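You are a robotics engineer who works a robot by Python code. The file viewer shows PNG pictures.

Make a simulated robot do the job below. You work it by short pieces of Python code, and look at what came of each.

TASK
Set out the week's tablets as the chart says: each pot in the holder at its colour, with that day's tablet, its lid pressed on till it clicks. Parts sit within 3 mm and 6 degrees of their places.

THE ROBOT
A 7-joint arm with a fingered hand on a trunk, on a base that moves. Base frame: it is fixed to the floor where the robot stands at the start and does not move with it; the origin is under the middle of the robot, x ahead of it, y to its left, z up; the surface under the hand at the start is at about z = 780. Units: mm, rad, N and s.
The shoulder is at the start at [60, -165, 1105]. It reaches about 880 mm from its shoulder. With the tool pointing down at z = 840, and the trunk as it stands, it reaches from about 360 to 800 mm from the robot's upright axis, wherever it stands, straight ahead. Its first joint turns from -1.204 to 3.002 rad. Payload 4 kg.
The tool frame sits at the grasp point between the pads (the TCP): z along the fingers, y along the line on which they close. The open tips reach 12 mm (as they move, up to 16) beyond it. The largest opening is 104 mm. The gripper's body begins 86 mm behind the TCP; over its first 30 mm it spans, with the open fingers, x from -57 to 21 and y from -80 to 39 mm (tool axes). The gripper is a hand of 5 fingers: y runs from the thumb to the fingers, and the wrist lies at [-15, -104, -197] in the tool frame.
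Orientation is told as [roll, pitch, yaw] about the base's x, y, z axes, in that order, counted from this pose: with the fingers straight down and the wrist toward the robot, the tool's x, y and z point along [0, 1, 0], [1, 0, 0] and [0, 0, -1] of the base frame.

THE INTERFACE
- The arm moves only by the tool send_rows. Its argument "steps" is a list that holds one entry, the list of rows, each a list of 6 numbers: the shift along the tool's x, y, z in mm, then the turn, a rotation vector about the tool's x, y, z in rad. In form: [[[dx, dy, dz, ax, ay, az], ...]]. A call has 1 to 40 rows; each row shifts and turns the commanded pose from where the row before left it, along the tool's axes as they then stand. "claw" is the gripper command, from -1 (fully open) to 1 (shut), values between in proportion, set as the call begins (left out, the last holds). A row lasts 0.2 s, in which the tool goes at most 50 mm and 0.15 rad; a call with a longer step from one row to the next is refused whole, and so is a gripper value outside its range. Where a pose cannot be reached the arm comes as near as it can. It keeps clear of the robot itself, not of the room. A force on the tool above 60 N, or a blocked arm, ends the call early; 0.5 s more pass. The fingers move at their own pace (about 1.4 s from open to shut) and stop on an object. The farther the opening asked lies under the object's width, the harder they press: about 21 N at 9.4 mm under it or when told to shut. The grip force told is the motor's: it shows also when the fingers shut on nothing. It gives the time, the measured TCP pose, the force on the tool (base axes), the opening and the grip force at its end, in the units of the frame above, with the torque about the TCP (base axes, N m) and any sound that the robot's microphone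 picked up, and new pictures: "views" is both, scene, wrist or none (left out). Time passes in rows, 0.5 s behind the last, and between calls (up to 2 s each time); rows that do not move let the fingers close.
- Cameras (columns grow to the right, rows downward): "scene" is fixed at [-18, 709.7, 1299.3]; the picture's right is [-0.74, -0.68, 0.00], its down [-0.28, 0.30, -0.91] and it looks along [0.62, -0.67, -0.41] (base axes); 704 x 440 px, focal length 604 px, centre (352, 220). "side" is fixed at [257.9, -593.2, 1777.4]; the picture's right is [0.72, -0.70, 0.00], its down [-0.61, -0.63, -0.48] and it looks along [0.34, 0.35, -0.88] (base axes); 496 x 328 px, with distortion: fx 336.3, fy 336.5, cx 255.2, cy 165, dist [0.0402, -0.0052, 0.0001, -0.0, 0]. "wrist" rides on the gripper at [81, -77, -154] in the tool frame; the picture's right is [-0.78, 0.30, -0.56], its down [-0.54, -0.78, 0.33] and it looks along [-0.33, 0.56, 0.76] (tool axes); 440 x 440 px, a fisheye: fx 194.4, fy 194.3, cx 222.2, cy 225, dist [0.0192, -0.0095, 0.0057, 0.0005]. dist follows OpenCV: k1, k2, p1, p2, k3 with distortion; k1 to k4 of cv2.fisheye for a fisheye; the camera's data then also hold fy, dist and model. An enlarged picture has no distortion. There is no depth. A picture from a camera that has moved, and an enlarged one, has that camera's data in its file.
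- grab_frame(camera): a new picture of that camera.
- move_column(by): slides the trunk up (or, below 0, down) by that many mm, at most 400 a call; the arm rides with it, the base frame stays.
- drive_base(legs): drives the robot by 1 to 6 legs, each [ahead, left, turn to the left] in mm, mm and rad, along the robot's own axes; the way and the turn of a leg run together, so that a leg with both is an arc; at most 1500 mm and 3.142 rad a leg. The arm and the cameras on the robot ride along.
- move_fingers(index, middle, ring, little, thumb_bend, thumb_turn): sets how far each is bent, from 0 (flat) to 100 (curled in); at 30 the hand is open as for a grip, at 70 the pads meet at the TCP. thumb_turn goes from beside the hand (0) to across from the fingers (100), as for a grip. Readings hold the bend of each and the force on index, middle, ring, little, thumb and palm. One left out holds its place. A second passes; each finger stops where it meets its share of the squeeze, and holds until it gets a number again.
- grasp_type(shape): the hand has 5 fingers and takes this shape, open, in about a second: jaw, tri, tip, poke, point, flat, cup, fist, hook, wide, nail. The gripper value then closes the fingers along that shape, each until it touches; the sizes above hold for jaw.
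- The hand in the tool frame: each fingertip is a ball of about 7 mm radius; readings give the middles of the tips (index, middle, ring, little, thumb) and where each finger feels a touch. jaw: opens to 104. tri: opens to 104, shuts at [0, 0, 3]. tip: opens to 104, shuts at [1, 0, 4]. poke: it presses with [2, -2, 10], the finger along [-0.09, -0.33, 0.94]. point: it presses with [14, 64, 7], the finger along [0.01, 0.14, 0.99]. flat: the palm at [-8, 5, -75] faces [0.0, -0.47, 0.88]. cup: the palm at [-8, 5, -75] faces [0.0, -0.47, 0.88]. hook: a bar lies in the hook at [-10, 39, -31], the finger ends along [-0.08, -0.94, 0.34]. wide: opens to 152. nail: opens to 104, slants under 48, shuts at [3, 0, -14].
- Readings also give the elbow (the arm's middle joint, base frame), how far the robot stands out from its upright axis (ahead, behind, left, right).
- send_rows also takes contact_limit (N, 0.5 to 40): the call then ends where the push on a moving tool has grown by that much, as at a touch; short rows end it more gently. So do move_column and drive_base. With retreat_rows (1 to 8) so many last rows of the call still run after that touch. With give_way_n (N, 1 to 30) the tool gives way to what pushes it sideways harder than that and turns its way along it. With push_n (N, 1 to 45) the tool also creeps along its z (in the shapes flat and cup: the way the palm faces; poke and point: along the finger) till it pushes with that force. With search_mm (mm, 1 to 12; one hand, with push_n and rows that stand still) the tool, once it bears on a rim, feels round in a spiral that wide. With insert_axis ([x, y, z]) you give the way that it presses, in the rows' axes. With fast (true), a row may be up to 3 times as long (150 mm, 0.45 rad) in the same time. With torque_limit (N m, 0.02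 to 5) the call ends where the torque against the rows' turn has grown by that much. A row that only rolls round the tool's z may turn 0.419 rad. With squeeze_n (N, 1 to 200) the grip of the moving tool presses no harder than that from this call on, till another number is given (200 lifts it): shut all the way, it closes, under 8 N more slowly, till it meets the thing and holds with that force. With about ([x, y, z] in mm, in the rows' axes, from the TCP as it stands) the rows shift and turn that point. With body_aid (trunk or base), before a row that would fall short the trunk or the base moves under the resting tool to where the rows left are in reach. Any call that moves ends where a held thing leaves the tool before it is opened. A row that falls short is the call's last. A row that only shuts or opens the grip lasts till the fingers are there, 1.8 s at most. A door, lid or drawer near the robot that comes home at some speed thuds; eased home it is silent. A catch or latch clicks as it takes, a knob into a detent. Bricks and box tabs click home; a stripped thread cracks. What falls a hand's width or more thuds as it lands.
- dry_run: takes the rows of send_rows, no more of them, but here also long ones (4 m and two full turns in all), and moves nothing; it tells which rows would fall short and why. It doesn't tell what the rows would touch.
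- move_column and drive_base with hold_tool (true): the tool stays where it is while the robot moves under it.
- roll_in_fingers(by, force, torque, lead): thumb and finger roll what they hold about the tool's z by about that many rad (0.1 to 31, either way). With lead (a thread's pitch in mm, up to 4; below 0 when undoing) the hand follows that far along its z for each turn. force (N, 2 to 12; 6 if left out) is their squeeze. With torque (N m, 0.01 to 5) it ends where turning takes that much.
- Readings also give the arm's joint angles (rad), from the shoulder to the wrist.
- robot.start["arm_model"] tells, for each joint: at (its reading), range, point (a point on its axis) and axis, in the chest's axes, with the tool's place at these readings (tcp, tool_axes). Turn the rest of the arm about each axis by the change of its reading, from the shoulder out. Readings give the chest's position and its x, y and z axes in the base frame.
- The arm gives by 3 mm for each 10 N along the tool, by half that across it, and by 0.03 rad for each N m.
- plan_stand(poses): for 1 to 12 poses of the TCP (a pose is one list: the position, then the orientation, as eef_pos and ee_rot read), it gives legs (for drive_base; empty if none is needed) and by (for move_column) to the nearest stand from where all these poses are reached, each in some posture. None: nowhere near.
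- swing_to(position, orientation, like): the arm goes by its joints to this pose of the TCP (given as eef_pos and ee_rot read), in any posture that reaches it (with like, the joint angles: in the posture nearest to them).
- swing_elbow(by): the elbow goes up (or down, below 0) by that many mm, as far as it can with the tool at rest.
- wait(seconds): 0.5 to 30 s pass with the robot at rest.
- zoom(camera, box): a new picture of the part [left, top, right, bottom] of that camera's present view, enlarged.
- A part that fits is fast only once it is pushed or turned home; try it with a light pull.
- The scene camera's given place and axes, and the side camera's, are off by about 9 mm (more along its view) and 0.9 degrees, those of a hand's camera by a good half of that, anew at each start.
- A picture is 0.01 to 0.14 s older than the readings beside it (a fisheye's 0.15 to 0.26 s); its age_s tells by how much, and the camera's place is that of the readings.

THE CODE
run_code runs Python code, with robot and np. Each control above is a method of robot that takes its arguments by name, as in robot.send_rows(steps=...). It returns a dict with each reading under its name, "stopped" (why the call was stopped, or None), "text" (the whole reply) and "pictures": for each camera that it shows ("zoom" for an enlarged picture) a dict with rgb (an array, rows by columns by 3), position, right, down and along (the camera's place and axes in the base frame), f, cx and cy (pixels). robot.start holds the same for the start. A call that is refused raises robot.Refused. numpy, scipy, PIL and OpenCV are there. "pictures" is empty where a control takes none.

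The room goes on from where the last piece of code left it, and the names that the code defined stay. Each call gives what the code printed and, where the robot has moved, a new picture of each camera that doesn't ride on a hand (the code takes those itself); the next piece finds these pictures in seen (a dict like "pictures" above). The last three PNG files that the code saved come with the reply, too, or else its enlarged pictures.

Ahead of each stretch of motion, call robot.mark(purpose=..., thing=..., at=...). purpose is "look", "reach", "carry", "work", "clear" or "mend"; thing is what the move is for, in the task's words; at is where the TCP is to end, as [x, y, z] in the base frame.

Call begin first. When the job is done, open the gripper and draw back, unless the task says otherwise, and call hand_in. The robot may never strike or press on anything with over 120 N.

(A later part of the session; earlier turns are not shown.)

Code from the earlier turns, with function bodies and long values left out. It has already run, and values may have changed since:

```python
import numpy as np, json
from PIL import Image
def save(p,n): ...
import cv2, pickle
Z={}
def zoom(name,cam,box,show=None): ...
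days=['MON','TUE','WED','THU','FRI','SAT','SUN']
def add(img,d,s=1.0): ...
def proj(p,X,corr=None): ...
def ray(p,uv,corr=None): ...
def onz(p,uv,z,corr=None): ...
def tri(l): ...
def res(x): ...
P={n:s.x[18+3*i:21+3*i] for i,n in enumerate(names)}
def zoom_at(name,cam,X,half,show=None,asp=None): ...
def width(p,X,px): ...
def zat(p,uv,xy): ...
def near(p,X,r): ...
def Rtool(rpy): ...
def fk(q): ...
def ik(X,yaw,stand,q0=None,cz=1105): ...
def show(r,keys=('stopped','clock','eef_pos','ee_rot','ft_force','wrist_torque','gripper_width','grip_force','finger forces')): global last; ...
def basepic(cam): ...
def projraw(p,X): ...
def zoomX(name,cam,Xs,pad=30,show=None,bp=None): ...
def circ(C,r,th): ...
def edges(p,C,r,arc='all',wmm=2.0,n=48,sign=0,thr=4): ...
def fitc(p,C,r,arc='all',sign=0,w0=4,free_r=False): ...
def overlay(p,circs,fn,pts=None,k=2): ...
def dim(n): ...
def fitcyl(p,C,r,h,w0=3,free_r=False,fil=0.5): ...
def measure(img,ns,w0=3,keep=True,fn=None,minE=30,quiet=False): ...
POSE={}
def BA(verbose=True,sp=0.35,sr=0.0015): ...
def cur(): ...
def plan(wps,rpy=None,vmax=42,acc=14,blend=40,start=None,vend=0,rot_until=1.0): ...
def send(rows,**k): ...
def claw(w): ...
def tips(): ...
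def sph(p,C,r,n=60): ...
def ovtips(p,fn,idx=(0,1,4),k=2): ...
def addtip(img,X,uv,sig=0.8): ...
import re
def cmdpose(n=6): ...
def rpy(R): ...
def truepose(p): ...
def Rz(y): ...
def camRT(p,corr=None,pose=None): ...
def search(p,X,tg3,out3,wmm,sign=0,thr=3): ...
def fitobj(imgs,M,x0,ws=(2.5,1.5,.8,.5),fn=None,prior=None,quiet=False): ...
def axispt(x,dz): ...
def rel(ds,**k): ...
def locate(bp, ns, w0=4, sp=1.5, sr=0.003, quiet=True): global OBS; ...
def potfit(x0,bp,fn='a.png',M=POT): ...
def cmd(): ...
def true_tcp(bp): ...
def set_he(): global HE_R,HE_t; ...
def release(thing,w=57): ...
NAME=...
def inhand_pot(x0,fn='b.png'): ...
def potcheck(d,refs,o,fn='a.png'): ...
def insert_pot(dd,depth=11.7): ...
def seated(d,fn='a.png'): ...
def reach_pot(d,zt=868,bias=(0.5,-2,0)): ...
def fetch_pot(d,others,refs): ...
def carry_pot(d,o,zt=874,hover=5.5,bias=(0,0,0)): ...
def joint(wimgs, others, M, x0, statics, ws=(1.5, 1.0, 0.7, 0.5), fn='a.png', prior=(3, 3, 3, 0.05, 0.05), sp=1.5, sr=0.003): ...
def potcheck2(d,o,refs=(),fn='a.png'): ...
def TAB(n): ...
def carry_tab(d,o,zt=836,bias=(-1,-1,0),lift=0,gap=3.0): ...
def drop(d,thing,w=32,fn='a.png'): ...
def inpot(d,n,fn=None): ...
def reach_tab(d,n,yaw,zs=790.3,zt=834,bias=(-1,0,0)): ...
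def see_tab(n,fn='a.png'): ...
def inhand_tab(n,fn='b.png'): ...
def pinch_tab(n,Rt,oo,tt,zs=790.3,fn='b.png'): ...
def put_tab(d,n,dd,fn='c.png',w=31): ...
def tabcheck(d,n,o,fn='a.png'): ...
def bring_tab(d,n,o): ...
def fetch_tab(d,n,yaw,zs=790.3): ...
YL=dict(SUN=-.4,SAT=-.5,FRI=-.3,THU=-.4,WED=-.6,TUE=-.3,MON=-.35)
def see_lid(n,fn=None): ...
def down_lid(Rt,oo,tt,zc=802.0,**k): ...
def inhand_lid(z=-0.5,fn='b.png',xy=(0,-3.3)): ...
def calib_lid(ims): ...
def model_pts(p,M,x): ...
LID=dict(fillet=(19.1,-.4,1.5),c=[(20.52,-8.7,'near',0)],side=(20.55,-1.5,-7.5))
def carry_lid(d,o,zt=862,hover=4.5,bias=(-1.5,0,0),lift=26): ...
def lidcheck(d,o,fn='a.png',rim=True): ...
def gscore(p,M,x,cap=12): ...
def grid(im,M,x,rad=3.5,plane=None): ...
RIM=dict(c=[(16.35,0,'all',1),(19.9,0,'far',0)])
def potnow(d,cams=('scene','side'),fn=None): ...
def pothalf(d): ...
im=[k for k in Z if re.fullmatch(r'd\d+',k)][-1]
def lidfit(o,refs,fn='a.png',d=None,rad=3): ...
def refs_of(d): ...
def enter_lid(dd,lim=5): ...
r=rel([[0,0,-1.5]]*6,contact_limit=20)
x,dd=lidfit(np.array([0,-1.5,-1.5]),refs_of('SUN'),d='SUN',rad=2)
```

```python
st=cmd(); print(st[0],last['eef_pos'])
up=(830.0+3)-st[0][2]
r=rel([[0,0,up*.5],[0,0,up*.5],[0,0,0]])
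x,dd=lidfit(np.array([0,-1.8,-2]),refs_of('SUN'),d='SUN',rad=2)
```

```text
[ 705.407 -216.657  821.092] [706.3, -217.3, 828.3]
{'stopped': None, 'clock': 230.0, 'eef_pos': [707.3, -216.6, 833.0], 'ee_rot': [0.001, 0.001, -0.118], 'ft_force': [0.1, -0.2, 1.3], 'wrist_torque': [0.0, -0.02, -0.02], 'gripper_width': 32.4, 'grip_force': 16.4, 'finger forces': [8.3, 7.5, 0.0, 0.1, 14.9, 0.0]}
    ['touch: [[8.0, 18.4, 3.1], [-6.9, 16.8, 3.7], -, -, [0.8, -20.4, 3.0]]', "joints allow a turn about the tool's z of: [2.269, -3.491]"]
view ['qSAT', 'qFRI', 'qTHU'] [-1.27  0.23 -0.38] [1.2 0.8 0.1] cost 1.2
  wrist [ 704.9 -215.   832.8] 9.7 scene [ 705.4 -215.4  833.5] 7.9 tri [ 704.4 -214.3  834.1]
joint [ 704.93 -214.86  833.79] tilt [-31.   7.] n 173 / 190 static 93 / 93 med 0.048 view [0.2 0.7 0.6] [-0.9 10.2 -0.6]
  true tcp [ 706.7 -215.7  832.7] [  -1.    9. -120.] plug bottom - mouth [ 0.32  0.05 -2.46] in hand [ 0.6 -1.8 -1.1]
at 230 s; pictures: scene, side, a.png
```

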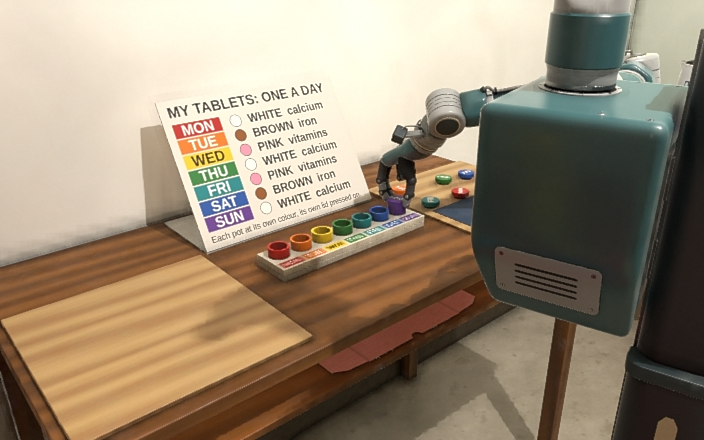

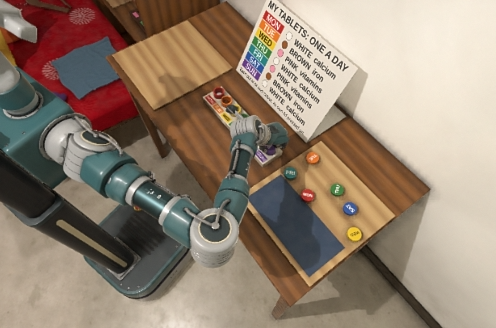

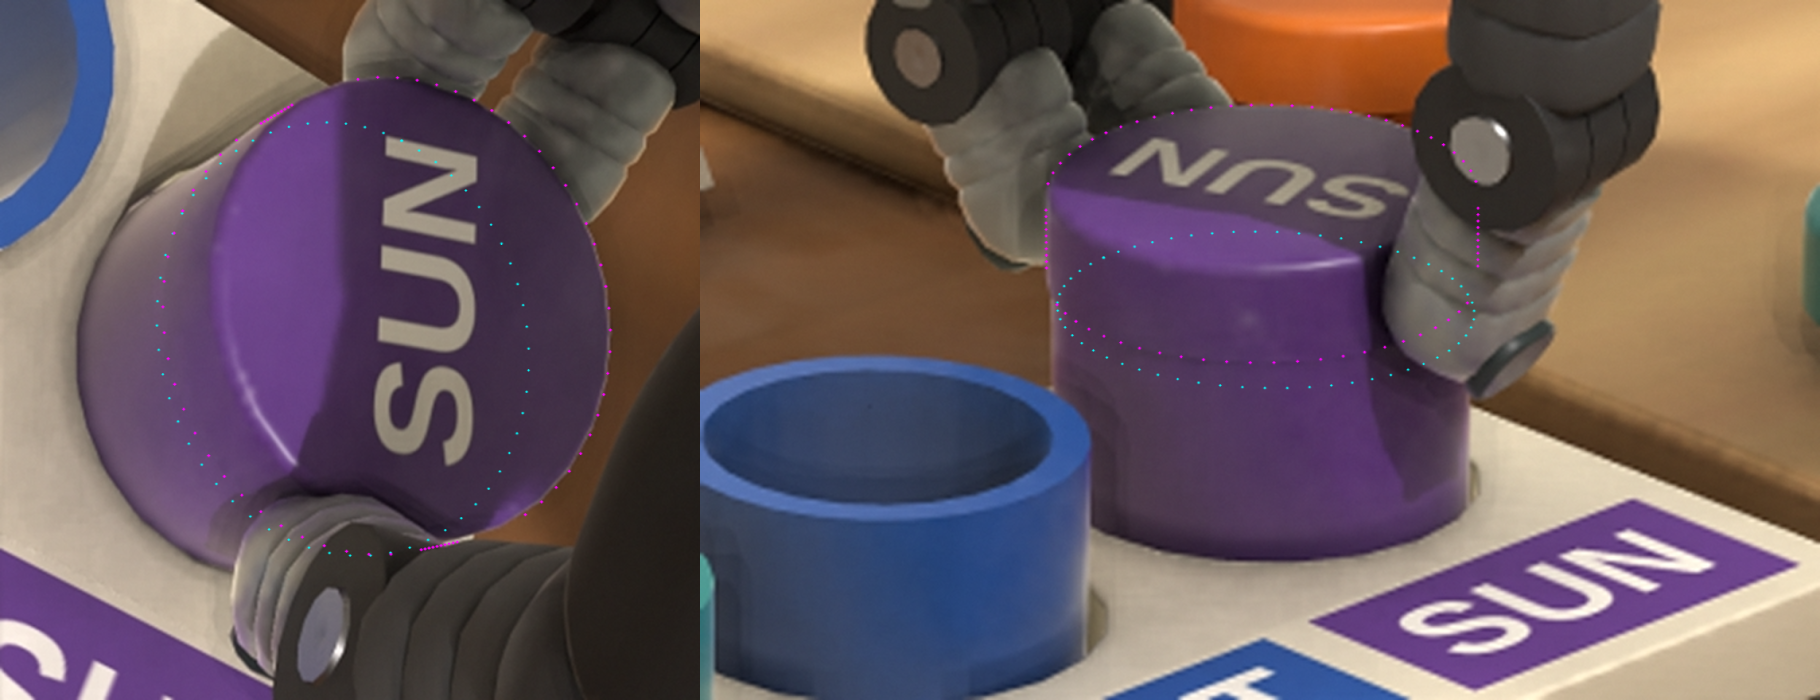

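```python
r=rel([[0,0,-2],[0,0,-1.2],[0,0,-.8]],contact_limit=3)
def let_go(thing,up=0):
    robot.mark(purpose='clear',thing=thing,at=list(last['eef_pos']))
    return rel([[0,0,up],[0,0,0]],claw=claw(56)) if up else send([[0]*6],claw=claw(56))
let_go('purple Sunday lid')
ZL=802.8
def reach_lid(d,zt=858,bias=(-.8,0,.6)):
    st=cmd(); p0=st[0]; n='l'+d; tgt=np.r_[(P[n]-Rz(YL[d])@[0,-2.5,0])[:2],ZL]+bias
    rows=plan([[p0[0],p0[1],zt],[tgt[0],tgt[1],zt-12],tgt],YL[d],blend=[16,24],start=st,rot_until=.8,acc=10)+[[0]*6]
    dr=robot.dry_run(steps=[rows])['text']; print(len(rows),dr.split('\n')[0]); assert dr.startswith('every row is in reach')
    robot.mark(purpose='reach',thing=NAME[d]+' lid',at=list(map(float,tgt)))
    r=send(rows); print('aim',tgt); assert not r['stopped']
def grip_lid(d):
    Rt,oo,tt=see_lid('l'+d); dl=Rt@np.r_[oo[:2]-[0,-2.5],0]; dl[2]=ZL-tt[2]; print('correction',dl.round(1)); assert np.abs(dl).max()<5
    if np.hypot(*dl[:2])>1.5 or abs(dl[2])>1: r=rel([dl]+[[0,0,0]]*4,claw=1,squeeze_n=16)
    else: r=send([[0]*6],claw=1,squeeze_n=16); ZL_=tt[2]
    assert 29<r['gripper_width']<39
    bp=basepic('wrist'); tt,Rt=true_tcp(bp); x0=np.r_[tt+Rt@[0,-2.5,0],0,0]
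    im='w%d'%len(Z); zoomX(im,'wrist',[x0[:3],x0[:3]-[0,0,10]],30,bp=bp)
    x,s=grid(im,LID,x0,3,plane=1); x=fitobj([im],LID,x,ws=(.8,.5),prior=[2,2,.3,.03,.03],fn='b.png'); o=Rt.T@(x[:3]-tt); print('in hand',o.round(1)); return o
reach_lid('SAT'); o=grip_lid('SAT')
carry_lid('SAT',o+[0,.7,0],bias=(-.8,-.5,0))
x,dd=lidfit(o+[0,.7,0],refs_of('SAT'),d='SAT')
```

```text
{'stopped': None, 'clock': 230.9, 'eef_pos': [706.3, -217.0, 830.2], 'ee_rot': [0.001, 0.001, -0.118], 'ft_force': [0.1, -0.6, 1.0], 'wrist_torque': [-0.02, -0.01, 0.01], 'gripper_width': 32.4, 'grip_force': 16.7, 'finger forces': [8.6, 7.0, 0.0, 0.0, 14.8, 0.0]}
    ['touch: [[8.1, 19.6, 3.6], [-6.1, 16.3, 4.3], -, -, [2.3, -20.4, 3.1]]', "joints allow a turn about the tool's z of: [2.269, -3.491]"]
{'stopped': None, 'clock': 232.6, 'eef_pos': [706.4, -218.0, 828.7], 'ee_rot': [0.001, 0.001, -0.118], 'ft_force': [1.0, 0.7, -0.4], 'wrist_torque': [-0.01, -0.01, -0.02], 'gripper_width': 56.2, 'grip_force': 0.0, 'finger forces': [0.0, 0.1, 0.0, 0.0, 0.0, 0.0]}
    ['mean force: [0.08, -0.34, 0.86]', "joints allow a turn about the tool's z of: [2.269, -3.491]"]
14 every row is in reach
{'stopped': None, 'clock': 235.9, 'eef_pos': [736.2, -534.3, 802.8], 'ee_rot': [0.004, -0.005, -0.497], 'ft_force': [-0.3, -0.2, 0.4], 'wrist_torque': [0.0, -0.02, 0.0], 'gripper_width': 56.2, 'grip_force': 0.1, 'finger forces': [0.0, 0.1, 0.0, 0.0, 0.1, 0.0]}
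    ["joints allow a turn about the tool's z of: [1.745, -0.873]"]
aim [ 735.626 -532.902  803.4  ]
view ['lSAT', 'lMON', 'lTHU'] [-0.1   0.28 -0.15] [ 1.6 -0.1 -1.2] cost 2.6
w333 lSAT [ 0.32 -0.32] 20.7 47 0.09 
true [ 737.  -532.7  803. ] [   5.   -1. -499.] lid in hand [-0.6 -2.5  0.4]
correction [-0.3 -0.5 -0.2]
{'stopped': None, 'clock': 238.2, 'eef_pos': [736.0, -534.2, 803.2], 'ee_rot': [0.004, -0.005, -0.497], 'ft_force': [-0.6, -0.8, 1.2], 'wrist_torque': [-0.03, -0.02, 0.0], 'gripper_width': 32.1, 'grip_force': 11.0, 'finger forces': [5.9, 3.8, 0.0, 0.0, 10.3, 0.1]}
    ['mean force: [0.25, 0.11, 0.15]', 'touch: [[7.5, 17.1, 4.1], [-7.5, 16.2, 3.9], -, -, [-0.8, -21.8, 4.3]]', "joints allow a turn about the tool's z of: [1.745, -0.873]"]
fit ['w334'] [ 734.39 -532.15  803.5 ] tilt [-1.  2.] n 56 / 61 med 0.038
in hand [-0.4 -2.8  0.1]
15 every row is in reach
{'stopped': None, 'clock': 241.4, 'eef_pos': [713.0, -165.9, 840.7], 'ee_rot': [-0.001, 0.005, -0.121], 'ft_force': [0.2, 0.1, 0.8], 'wrist_torque': [0.01, 0.05, 0.01], 'gripper_width': 30.3, 'grip_force': 11.6, 'finger forces': [5.5, 4.7, 0.0, 0.0, 10.1, 0.0]}
    ['touch: [[7.8, 17.4, 5.3], [-7.6, 15.7, 3.7], -, -, [-0.3, -21.3, 4.6]]', "joints allow a turn about the tool's z of: [2.094, -3.665]"]
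aim [ 713.37  -166.812  840.86 ]
view ['qFRI', 'qTHU', 'qWED'] [-0.16 -0.22  1.2 ] [-1.2 -0.1  2.1] cost 1.5
  wrist [ 711.7 -165.8  840.2] 10.7 scene [ 712.1 -165.6  840. ] 10.0 tri [ 712.  -165.8  840. ]
joint [ 712.15 -165.77  839.93] tilt [-14.  14.] n 180 / 196 static 74 / 82 med 0.05 view [ 0.1 -0.6  1.1] [-0.   0.7  4.6]
  true tcp [ 714.5 -165.5  841.4] [  -0.    6. -120.] plug bottom - mouth [-0.13  0.49  3.68] in hand [-0.5 -2.3  1.4]
at 241 s; pictures: scene, side, b.png, a.png
```

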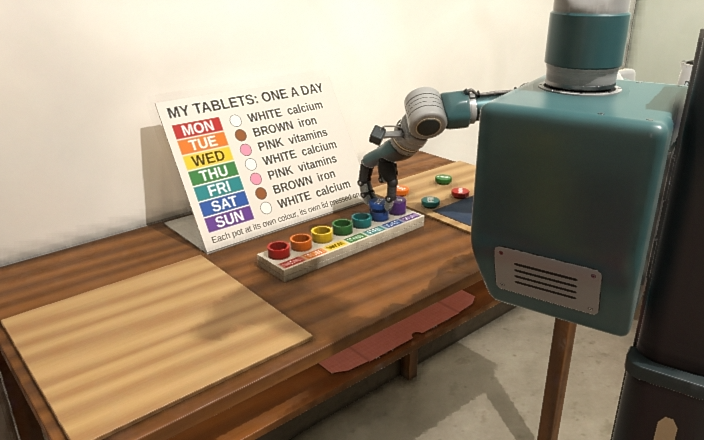

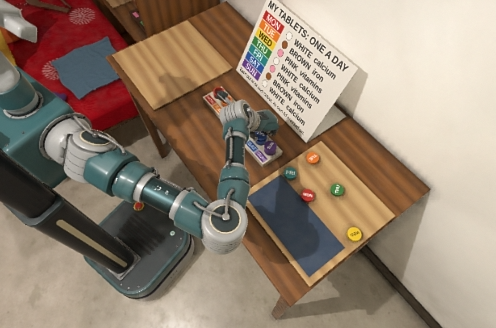

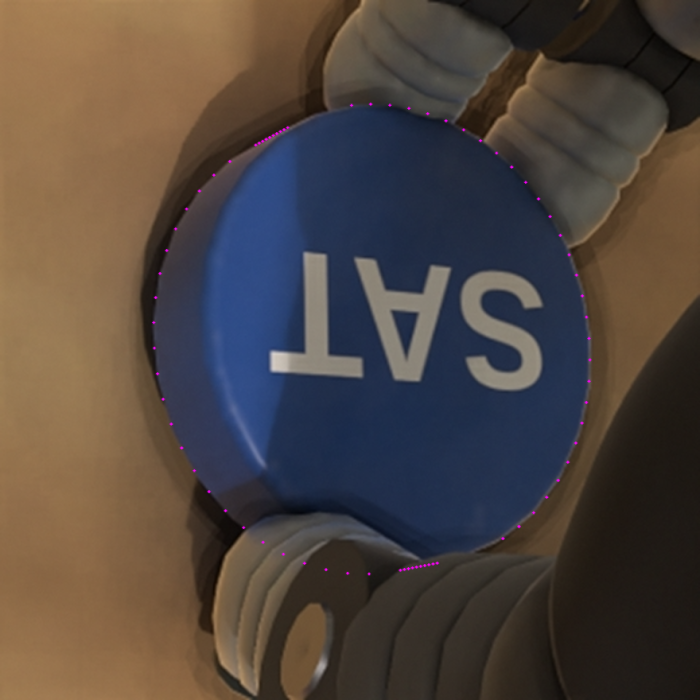

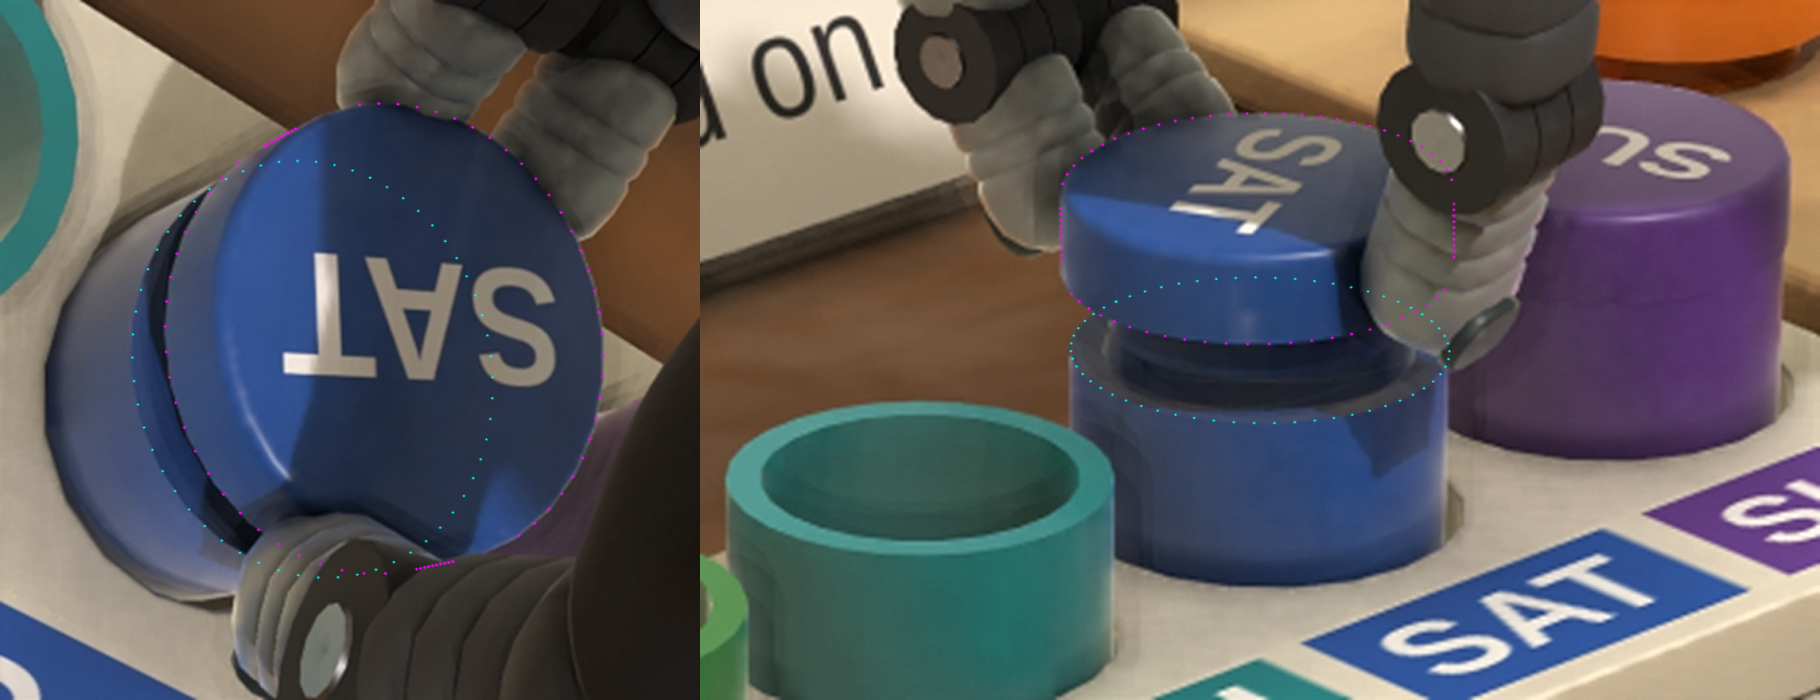

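```python
def seat_lid(d,dd,n=6):
    z0=last['eef_pos'][2]; r=enter_lid(dd); went=z0-r['eef_pos'][2]; print('went',round(went,1),'expected',round(dd[2]+4.4,1))
    snap='snap' in r['text']
    assert went>dd[2]+1.8
    if not snap:
        robot.mark(purpose='work',thing=NAME[d]+' lid',at=[r['eef_pos'][0],r['eef_pos'][1],r['eef_pos'][2]-1.5])
        r=rel([[0,0,-1.5]]*n,contact_limit=20); snap='snap' in r['text']
    print('snap',snap); return snap
snap=seat_lid('SAT',dd)
x,dd=lidfit(np.array([-.5,-2.3,0]),refs_of('SAT'),d='SAT',rad=2)
```

```text
{'stopped': "stopped in row 8: the force on the tool changed by as much as was asked; the commanded pose now lies on the row's line, as far along as the tool got", 'clock': 243.9, 'eef_pos': [714.3, -167.3, 832.5], 'ee_rot': [-0.001, 0.005, -0.121], 'ft_force': [-0.6, 0.3, 1.8], 'wrist_torque': [0.01, -0.02, 0.02], 'gripper_width': 31.3, 'grip_force': 16.3, 'finger forces': [8.0, 6.0, 0.0, 0.0, 14.4, 0.0]}
    ['touch: [[8.5, 17.9, 4.9], [-8.1, 15.9, 3.4], -, -, [-1.0, -21.6, 2.3]]', "joints allow a turn about the tool's z of: [2.094, -3.665]"]
went 8.2 expected 8.1
{'stopped': None, 'clock': 245.3, 'eef_pos': [714.8, -165.6, 828.9], 'ee_rot': [0.002, -0.006, -0.121], 'ft_force': [-2.5, -0.7, 13.9], 'wrist_torque': [0.01, 0.02, -0.02], 'gripper_width': 32.1, 'grip_force': 15.7, 'finger forces': [8.8, 7.2, 0.0, 0.0, 17.4, 0.0]}
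    ['touch: [[8.7, 16.5, 4.3], [-7.5, 16.0, 3.3], -, -, [-1.6, -21.8, 2.8]]', "joints allow a turn about the tool's z of: [2.094, -3.665]", 'heard: snap']
snap True
view ['qFRI', 'qTHU', 'qWED'] [ 0.42  0.15 -0.26] [-1.1 -0.   1.3] cost 0.7
  wrist [ 712.4 -167.   828.9] 9.7 scene [ 712.8 -167.3  830.1] 7.9 tri [ 711.6 -165.9  830.9]
joint [ 711.71 -166.09  830.78] tilt [ 0. -1.] n 162 / 182 static 80 / 89 med 0.048 view [1.9 1.3 0.6] [-6.9  9.5 -0.6]
  true tcp [ 714.9 -165.9  829.7] [  -4.    4. -123.] plug bottom - mouth [-0.36  0.39 -5.47] in hand [-0.6 -3.1 -1.1]
at 245 s; pictures: scene, side, a.png
```

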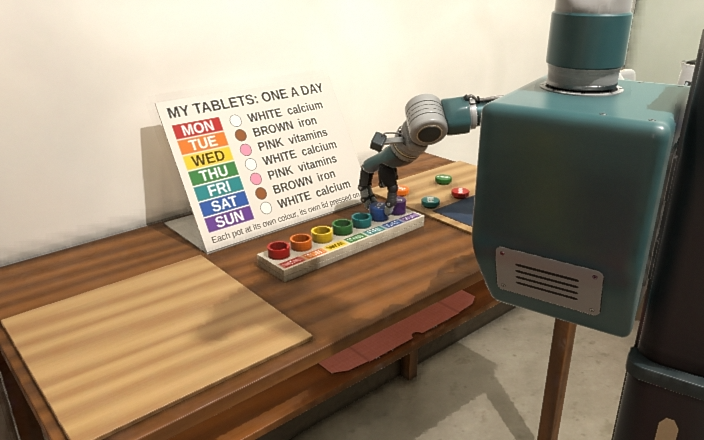

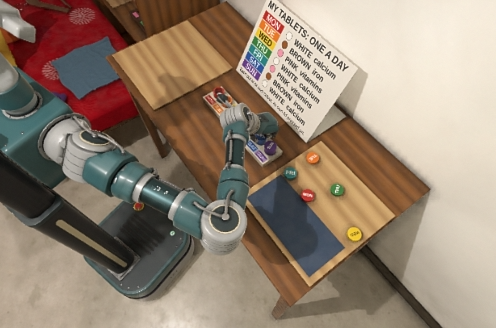

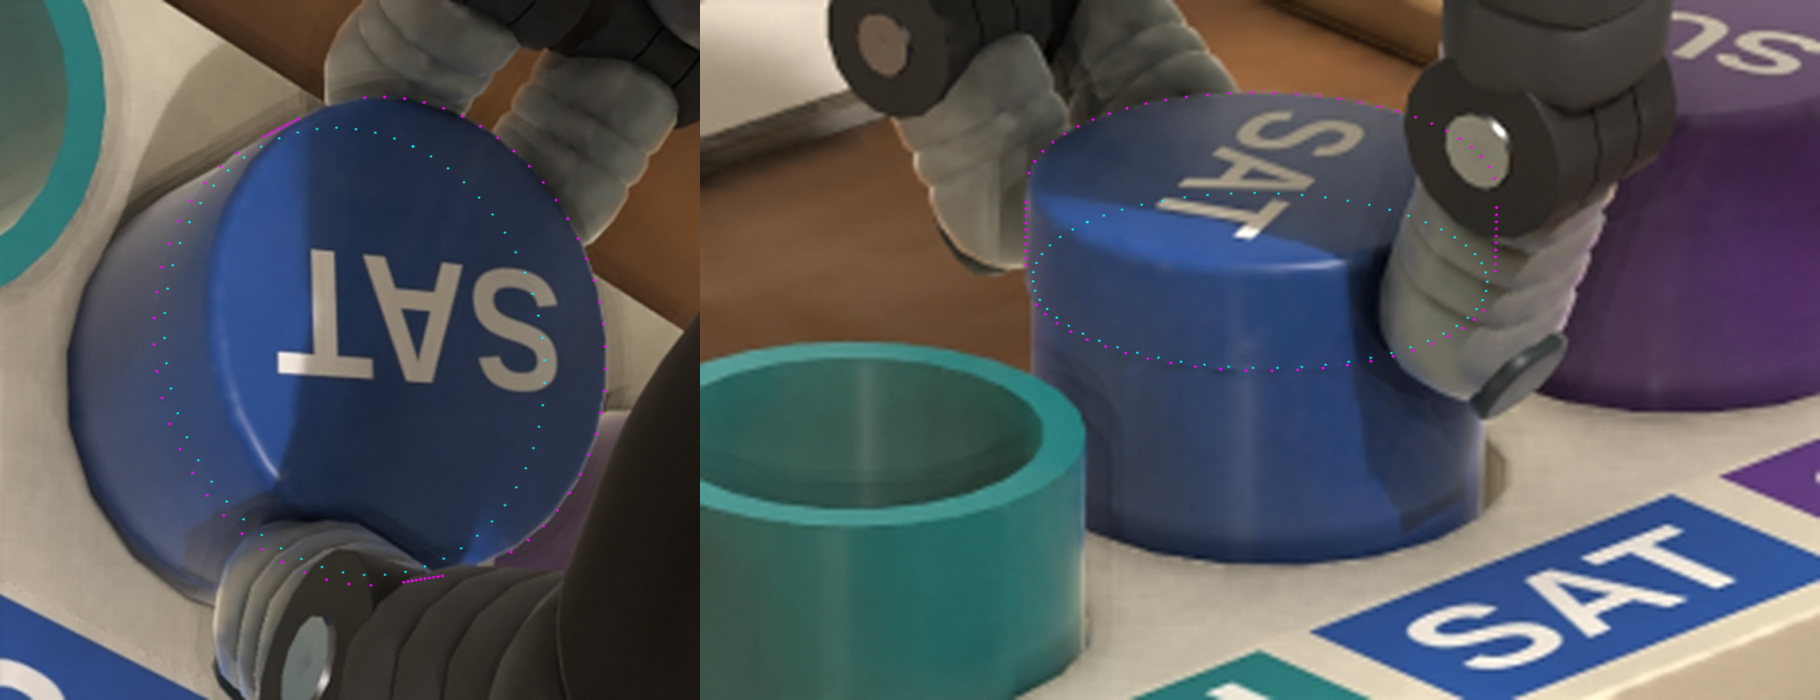

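```python
let_go('blue Saturday lid',7)
ZL=802.2
def fetch_lid(d):
    reach_lid(d); P['q'+d]=potnow(d,('scene',)); o=grip_lid(d)
    carry_lid(d,o+[0,.6,.3],bias=(-.8,-.5,0))
    return lidfit(o+[0,.6,.3],refs_of(d),d=d)
x,dd=fetch_lid('FRI')
```

```text
{'stopped': None, 'clock': 246.2, 'eef_pos': [714.7, -167.1, 829.4], 'ee_rot': [0.0, 0.001, -0.118], 'ft_force': [0.0, -0.3, -0.3], 'wrist_torque': [-0.03, 0.01, 0.01], 'gripper_width': 37.2, 'grip_force': 0.0, 'finger forces': [0.1, 0.0, 0.1, 0.0, 0.0, 0.0]}
    ["joints allow a turn about the tool's z of: [2.094, -3.665]"]
10 every row is in reach
{'stopped': None, 'clock': 248.6, 'eef_pos': [691.3, -320.4, 803.3], 'ee_rot': [-0.001, 0.008, -0.294], 'ft_force': [-0.3, -0.2, 0.3], 'wrist_torque': [0.02, 0.0, 0.03], 'gripper_width': 55.6, 'grip_force': 0.0, 'finger forces': [0.0, 0.0, 0.1, 0.1, 0.0, 0.0]}
    ["joints allow a turn about the tool's z of: [2.443, -0.349]"]
aim [ 693.924 -321.728  802.8  ]
FRI moved [ 0.03  0.01 -0.  ] off hole [-0.45 -0.02] 12.0
view ['lFRI'] [ 0.15  0.5  -0.26] [ 0.4 -0.   0.2] cost 0.1
w351 lFRI [-0.01  0.01] 20.35 46 0.05 
true [ 692.4 -320.8  803.8] [  -2.    6. -297.] lid in hand [-0.1  0.   1.2]
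correction [ 2.4 -0.9 -1.6]
{'stopped': None, 'clock': 250.1, 'eef_pos': [692.4, -321.8, 802.4], 'ee_rot': [-0.002, 0.008, -0.297], 'ft_force': [-0.4, -0.6, -0.2], 'wrist_torque': [0.0, -0.01, -0.04], 'gripper_width': 32.6, 'grip_force': 11.0, 'finger forces': [4.7, 5.1, 0.0, 0.0, 9.6, 0.1]}
    ['mean force: [0.16, -0.01, 0.15]', 'touch: [[6.8, 17.1, 5.5], [-6.2, 17.3, 4.4], -, -, [1.3, -21.7, 3.1]]', "joints allow a turn about the tool's z of: [2.443, -0.349]"]
fit ['w352'] [ 690.71 -321.83  802.14] tilt [-40.   7.] n 56 / 65 med 0.063
in hand [-1.1 -3.   1.8]
12 every row is in reach
{'stopped': None, 'clock': 253.4, 'eef_pos': [717.7, -118.1, 842.8], 'ee_rot': [0.003, 0.004, -0.121], 'ft_force': [0.6, -0.6, -0.6], 'wrist_torque': [0.01, 0.03, -0.01], 'gripper_width': 32.2, 'grip_force': 11.5, 'finger forces': [5.3, 5.3, 0.0, 0.0, 10.7, 0.1]}
    ['touch: [[7.1, 16.5, 5.5], [-6.5, 17.0, 4.0], -, -, [0.8, -21.1, 3.4]]', "joints allow a turn about the tool's z of: [1.92, -3.84]"]
aim [ 718.173 -117.041  842.894]
view ['qTHU', 'qWED', 'qTUE'] [-0.71  0.84 -0.61] [0.1 0.7 1. ] cost 1.7
  wrist [ 716.3 -116.5  840.7] 11.1 scene [ 717.2 -117.2  842.2] 8.9 tri [ 715.2 -115.   843.5]
joint [ 715.7  -115.57  843.13] tilt [14.  6.] n 170 / 194 static 82 / 86 med 0.044 view [0.8 2.4 0.1] [-7.6  9.1 -1.6]
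  true tcp [ 718.4 -115.4  843.6] [  -6.   11. -123.] plug bottom - mouth [-0.82  1.96  6.86] in hand [-0.5 -2.6  0.5]
at 253 s; pictures: scene, side, b.png, a.png
```

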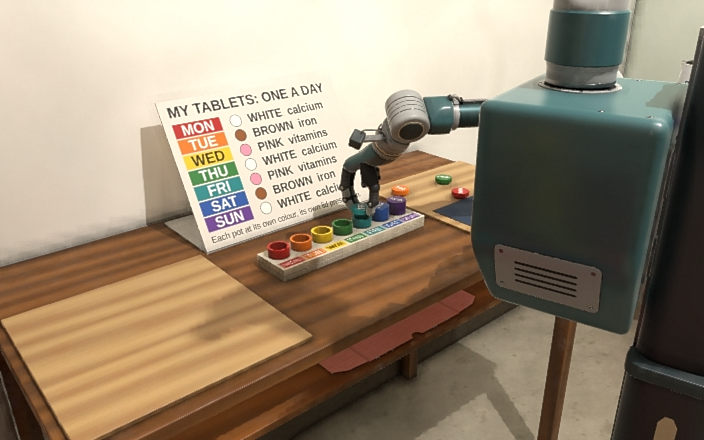

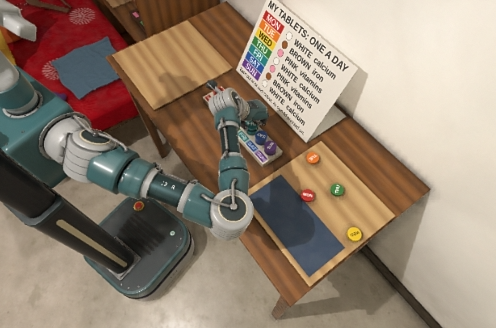

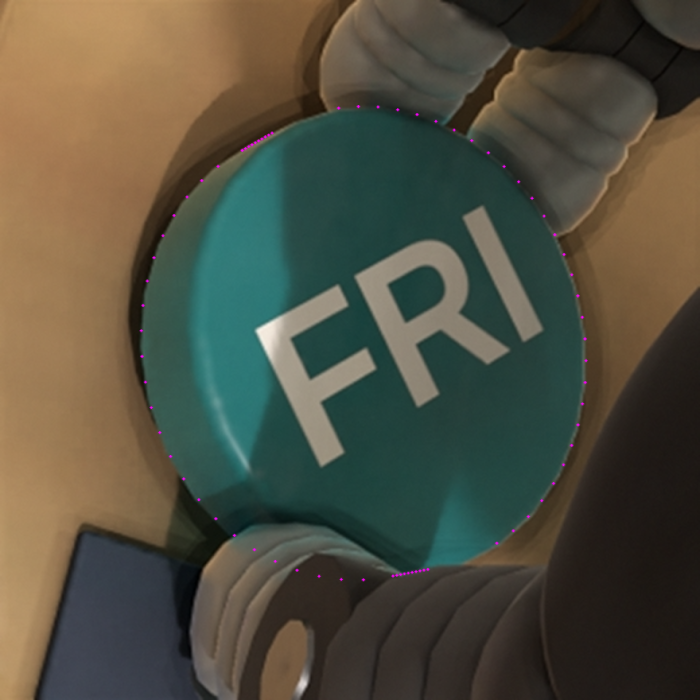

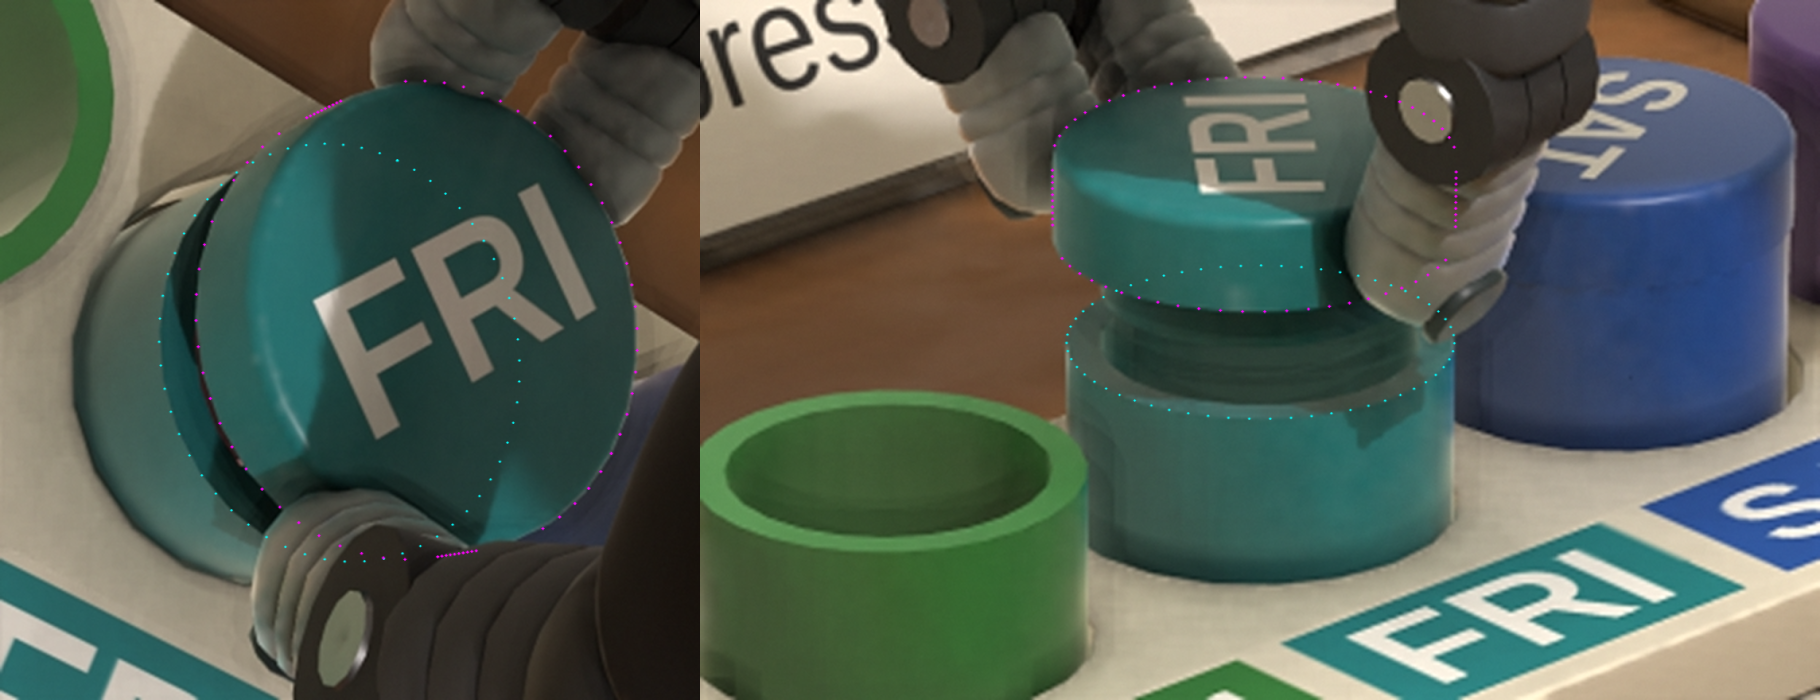

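```python
snap=seat_lid('FRI',dd*[.75,.75,1]-[0,0,.4])
x,dd=lidfit(np.array([-.5,-2.6,-1]),refs_of('FRI'),d='FRI',rad=2)
```

```text
{'stopped': "stopped in row 8: the force on the tool changed by as much as was asked; the commanded pose now lies on the row's line, as far along as the tool got", 'clock': 255.8, 'eef_pos': [719.3, -117.3, 833.2], 'ee_rot': [0.004, 0.004, -0.121], 'ft_force': [-0.5, 0.2, 1.8], 'wrist_torque': [0.0, -0.01, 0.01], 'gripper_width': 30.5, 'grip_force': 15.6, 'finger forces': [7.4, 7.6, 0.1, 0.0, 15.2, 0.0]}
    ['touch: [[7.1, 16.7, 5.6], [-5.9, 16.4, 3.3], -, -, [1.3, -21.8, 2.9]]', "joints allow a turn about the tool's z of: [1.92, -3.84]"]
went 9.6 expected 10.9
{'stopped': None, 'clock': 257.3, 'eef_pos': [719.9, -117.7, 830.2], 'ee_rot': [0.006, -0.004, -0.119], 'ft_force': [-2.0, 0.7, 13.3], 'wrist_torque': [0.0, 0.04, -0.01], 'gripper_width': 32.3, 'grip_force': 16.1, 'finger forces': [8.6, 8.7, 0.1, 0.1, 18.6, 0.1]}
    ['touch: [[6.7, 16.9, 4.3], [-7.4, 17.0, 3.6], -, -, [0.3, -22.1, 4.0]]', "joints allow a turn about the tool's z of: [1.92, -3.84]", 'heard: snap']
snap True
view ['qTHU', 'qWED', 'qTUE'] [ 0.23  0.99 -0.42] [ 1.1 -0.1 -0.2] cost 1.5
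  wrist [ 717.1 -118.   829.3] 8.7 scene [ 717.5 -118.   830.4] 7.6 tri [ 716.5 -116.9  831.1]
joint [ 716.49 -116.96  831.01] tilt [  7. -10.] n 152 / 173 static 83 / 86 med 0.05 view [ 0.4  1.3 -0.6] [-0.8  0.5 -0.2]
  true tcp [ 720.3 -117.3  829.4] [   4.   -3. -118.] plug bottom - mouth [ 0.2   0.47 -5.25] in hand [-0.1 -3.9 -1.6]
at 257 s; pictures: scene, side, a.png
```

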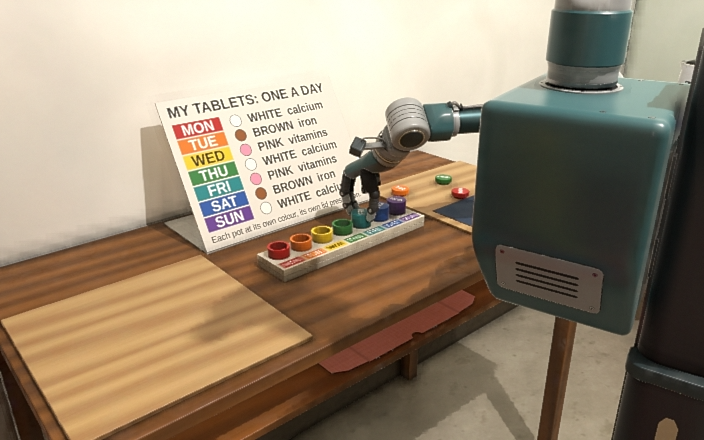

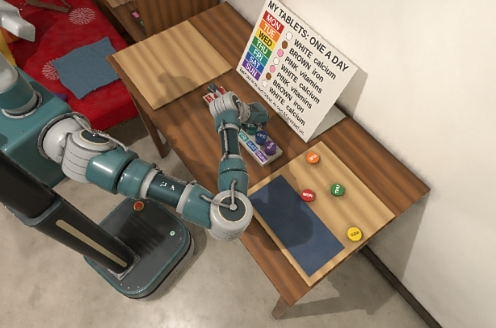

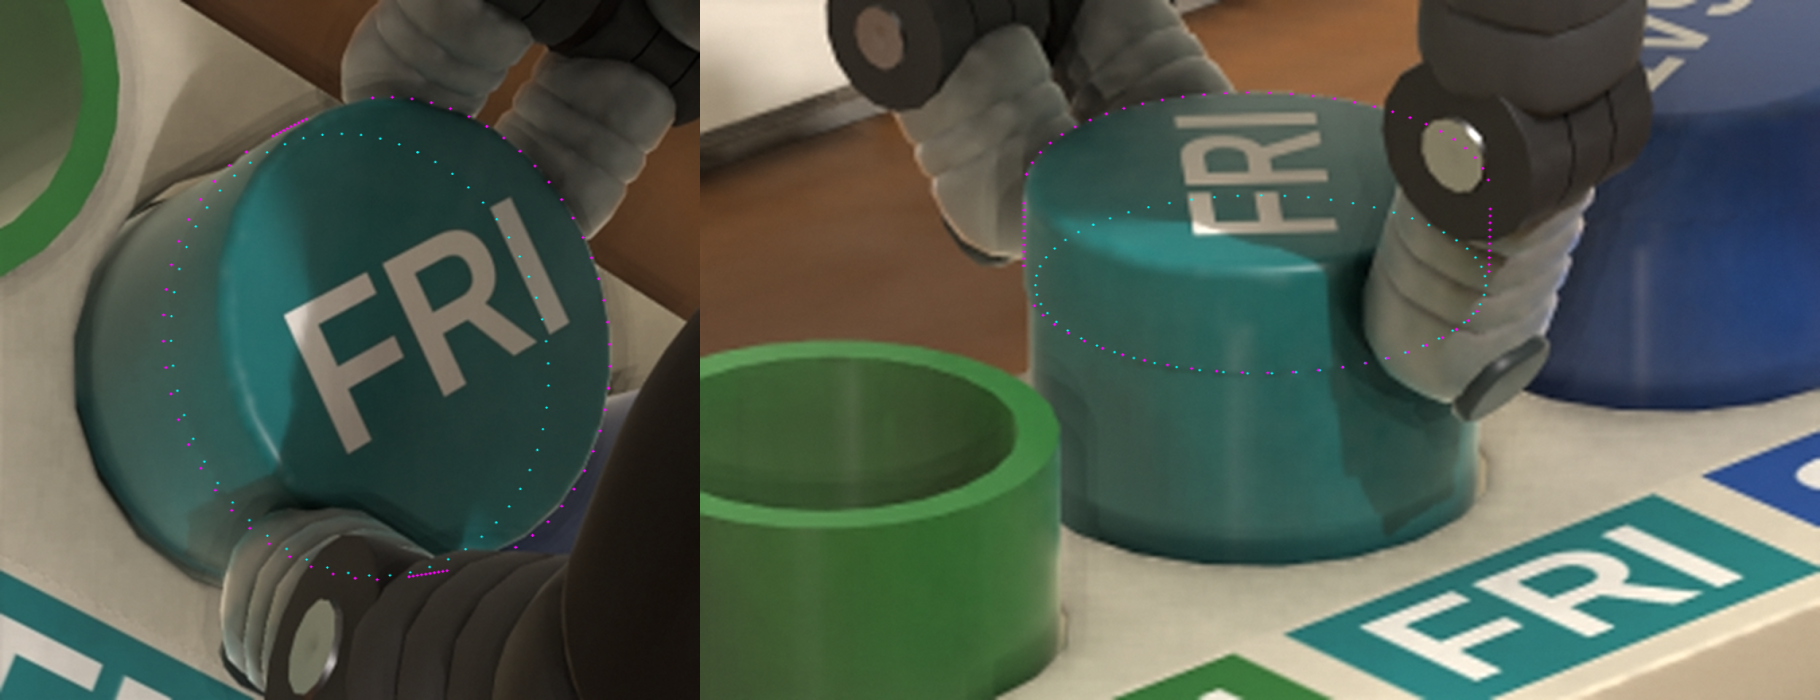

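```python
def let_go(thing,up=0):
    robot.mark(purpose='clear',thing=thing,at=list(last['eef_pos']))
    return rel([[0,0,up],[0,0,0],[0,0,0]],claw=claw(56))
let_go('teal Friday lid',7)
ZL=801.8
def fetch_lid(d,bias=(-.8,0,0)):
    reach_lid(d,bias=bias); P['q'+d]=potnow(d,('scene',)); o=grip_lid(d); o[2]=np.clip(o[2],-1,.5)
    carry_lid(d,o+[0,.6,0],bias=(-.8,-.7,0))
    return lidfit(o+[0,.6,0],refs_of(d),d=d)
x,dd=fetch_lid('THU')
```

```text
{'stopped': None, 'clock': 258.3, 'eef_pos': [717.7, -118.2, 830.0], 'ee_rot': [0.002, 0.003, -0.118], 'ft_force': [0.0, -0.9, 0.3], 'wrist_torque': [0.01, 0.0, 0.04], 'gripper_width': 49.5, 'grip_force': 0.0, 'finger forces': [0.1, 0.0, 0.1, 0.0, 0.1, 0.1]}
    ['mean force: [0.3, 0.18, 1.71]', "joints allow a turn about the tool's z of: [1.92, -3.84]"]
15 every row is in reach
{'stopped': None, 'clock': 261.8, 'eef_pos': [757.2, -464.4, 800.8], 'ee_rot': [-0.002, 0.005, -0.403], 'ft_force': [-1.0, -0.1, -0.1], 'wrist_torque': [0.03, -0.04, -0.01], 'gripper_width': 55.8, 'grip_force': 0.0, 'finger forces': [0.1, 0.1, 0.0, 0.1, 0.1, 0.1]}
    ["joints allow a turn about the tool's z of: [1.92, -1.047]"]
aim [ 757.059 -464.739  801.8  ]
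THU moved [0.03 0.02 0.  ] off hole [ 0.23 -0.55] 12.0
view ['lTHU', 'lMON', 'lTUE'] [ 0.87 -0.41  0.06] [ 0.2 -0.3 -0.2] cost 0.4
w371 lTHU [-0.12 -0.09] 20.58 47 0.09 
true [ 758.1 -464.6  801. ] [  -1.    4. -402.] lid in hand [-0.3 -2.7 -1.5]
correction [-0.3 -0.2  0.8]
{'stopped': None, 'clock': 263.7, 'eef_pos': [757.3, -464.4, 800.9], 'ee_rot': [0.0, 0.005, -0.403], 'ft_force': [-0.1, -0.4, 0.7], 'wrist_torque': [-0.01, 0.0, 0.03], 'gripper_width': 31.9, 'grip_force': 15.6, 'finger forces': [6.7, 8.1, 0.0, 0.1, 14.7, 0.0]}
    ['mean force: [0.14, 0.0, 0.16]', 'touch: [[8.4, 19.4, 3.6], [-5.7, 18.2, 4.3], -, -, [0.6, -20.2, 2.6]]', "joints allow a turn about the tool's z of: [1.92, -1.047]"]
fit ['w372'] [ 756.76 -464.74  800.44] tilt [-22.   2.] n 54 / 65 med 0.076
in hand [-0.7 -0.3  0.7]
16 every row is in reach
{'stopped': None, 'clock': 267.1, 'eef_pos': [721.4, -70.4, 841.5], 'ee_rot': [0.002, 0.004, -0.123], 'ft_force': [-0.1, -0.4, 0.0], 'wrist_torque': [-0.02, 0.03, 0.0], 'gripper_width': 31.7, 'grip_force': 16.0, 'finger forces': [6.5, 7.1, 0.0, 0.0, 14.0, 0.0]}
    ['touch: [[7.4, 18.6, 4.2], [-6.7, 18.3, 4.1], -, -, [1.4, -20.4, 3.1]]', "joints allow a turn about the tool's z of: [1.92, -3.84]"]
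aim [721.76  -68.218 841.27 ]
view ['qWED'] [1.41 1.17 2.49] [ 0.5 -1.5  0.5] cost 2.3
  wrist [722.7 -69.2 841.7] 10.8 scene [722.  -69.4 841.5] 9.3 tri [722.8 -69.8 841. ]
joint [722.9  -69.62 841.24] tilt [ 10. -15.] n 169 / 188 static 95 / 95 med 0.058 view [ 1.2 -0.8  3.5] [10.5 -0.1  6.2]
  true tcp [723.5 -68.7 842.3] [  12.    7. -118.] plug bottom - mouth [ 0.3  -1.25  4.98] in hand [-1.  -0.5  1.1]
at 267 s; pictures: scene, side, b.png, a.png
```

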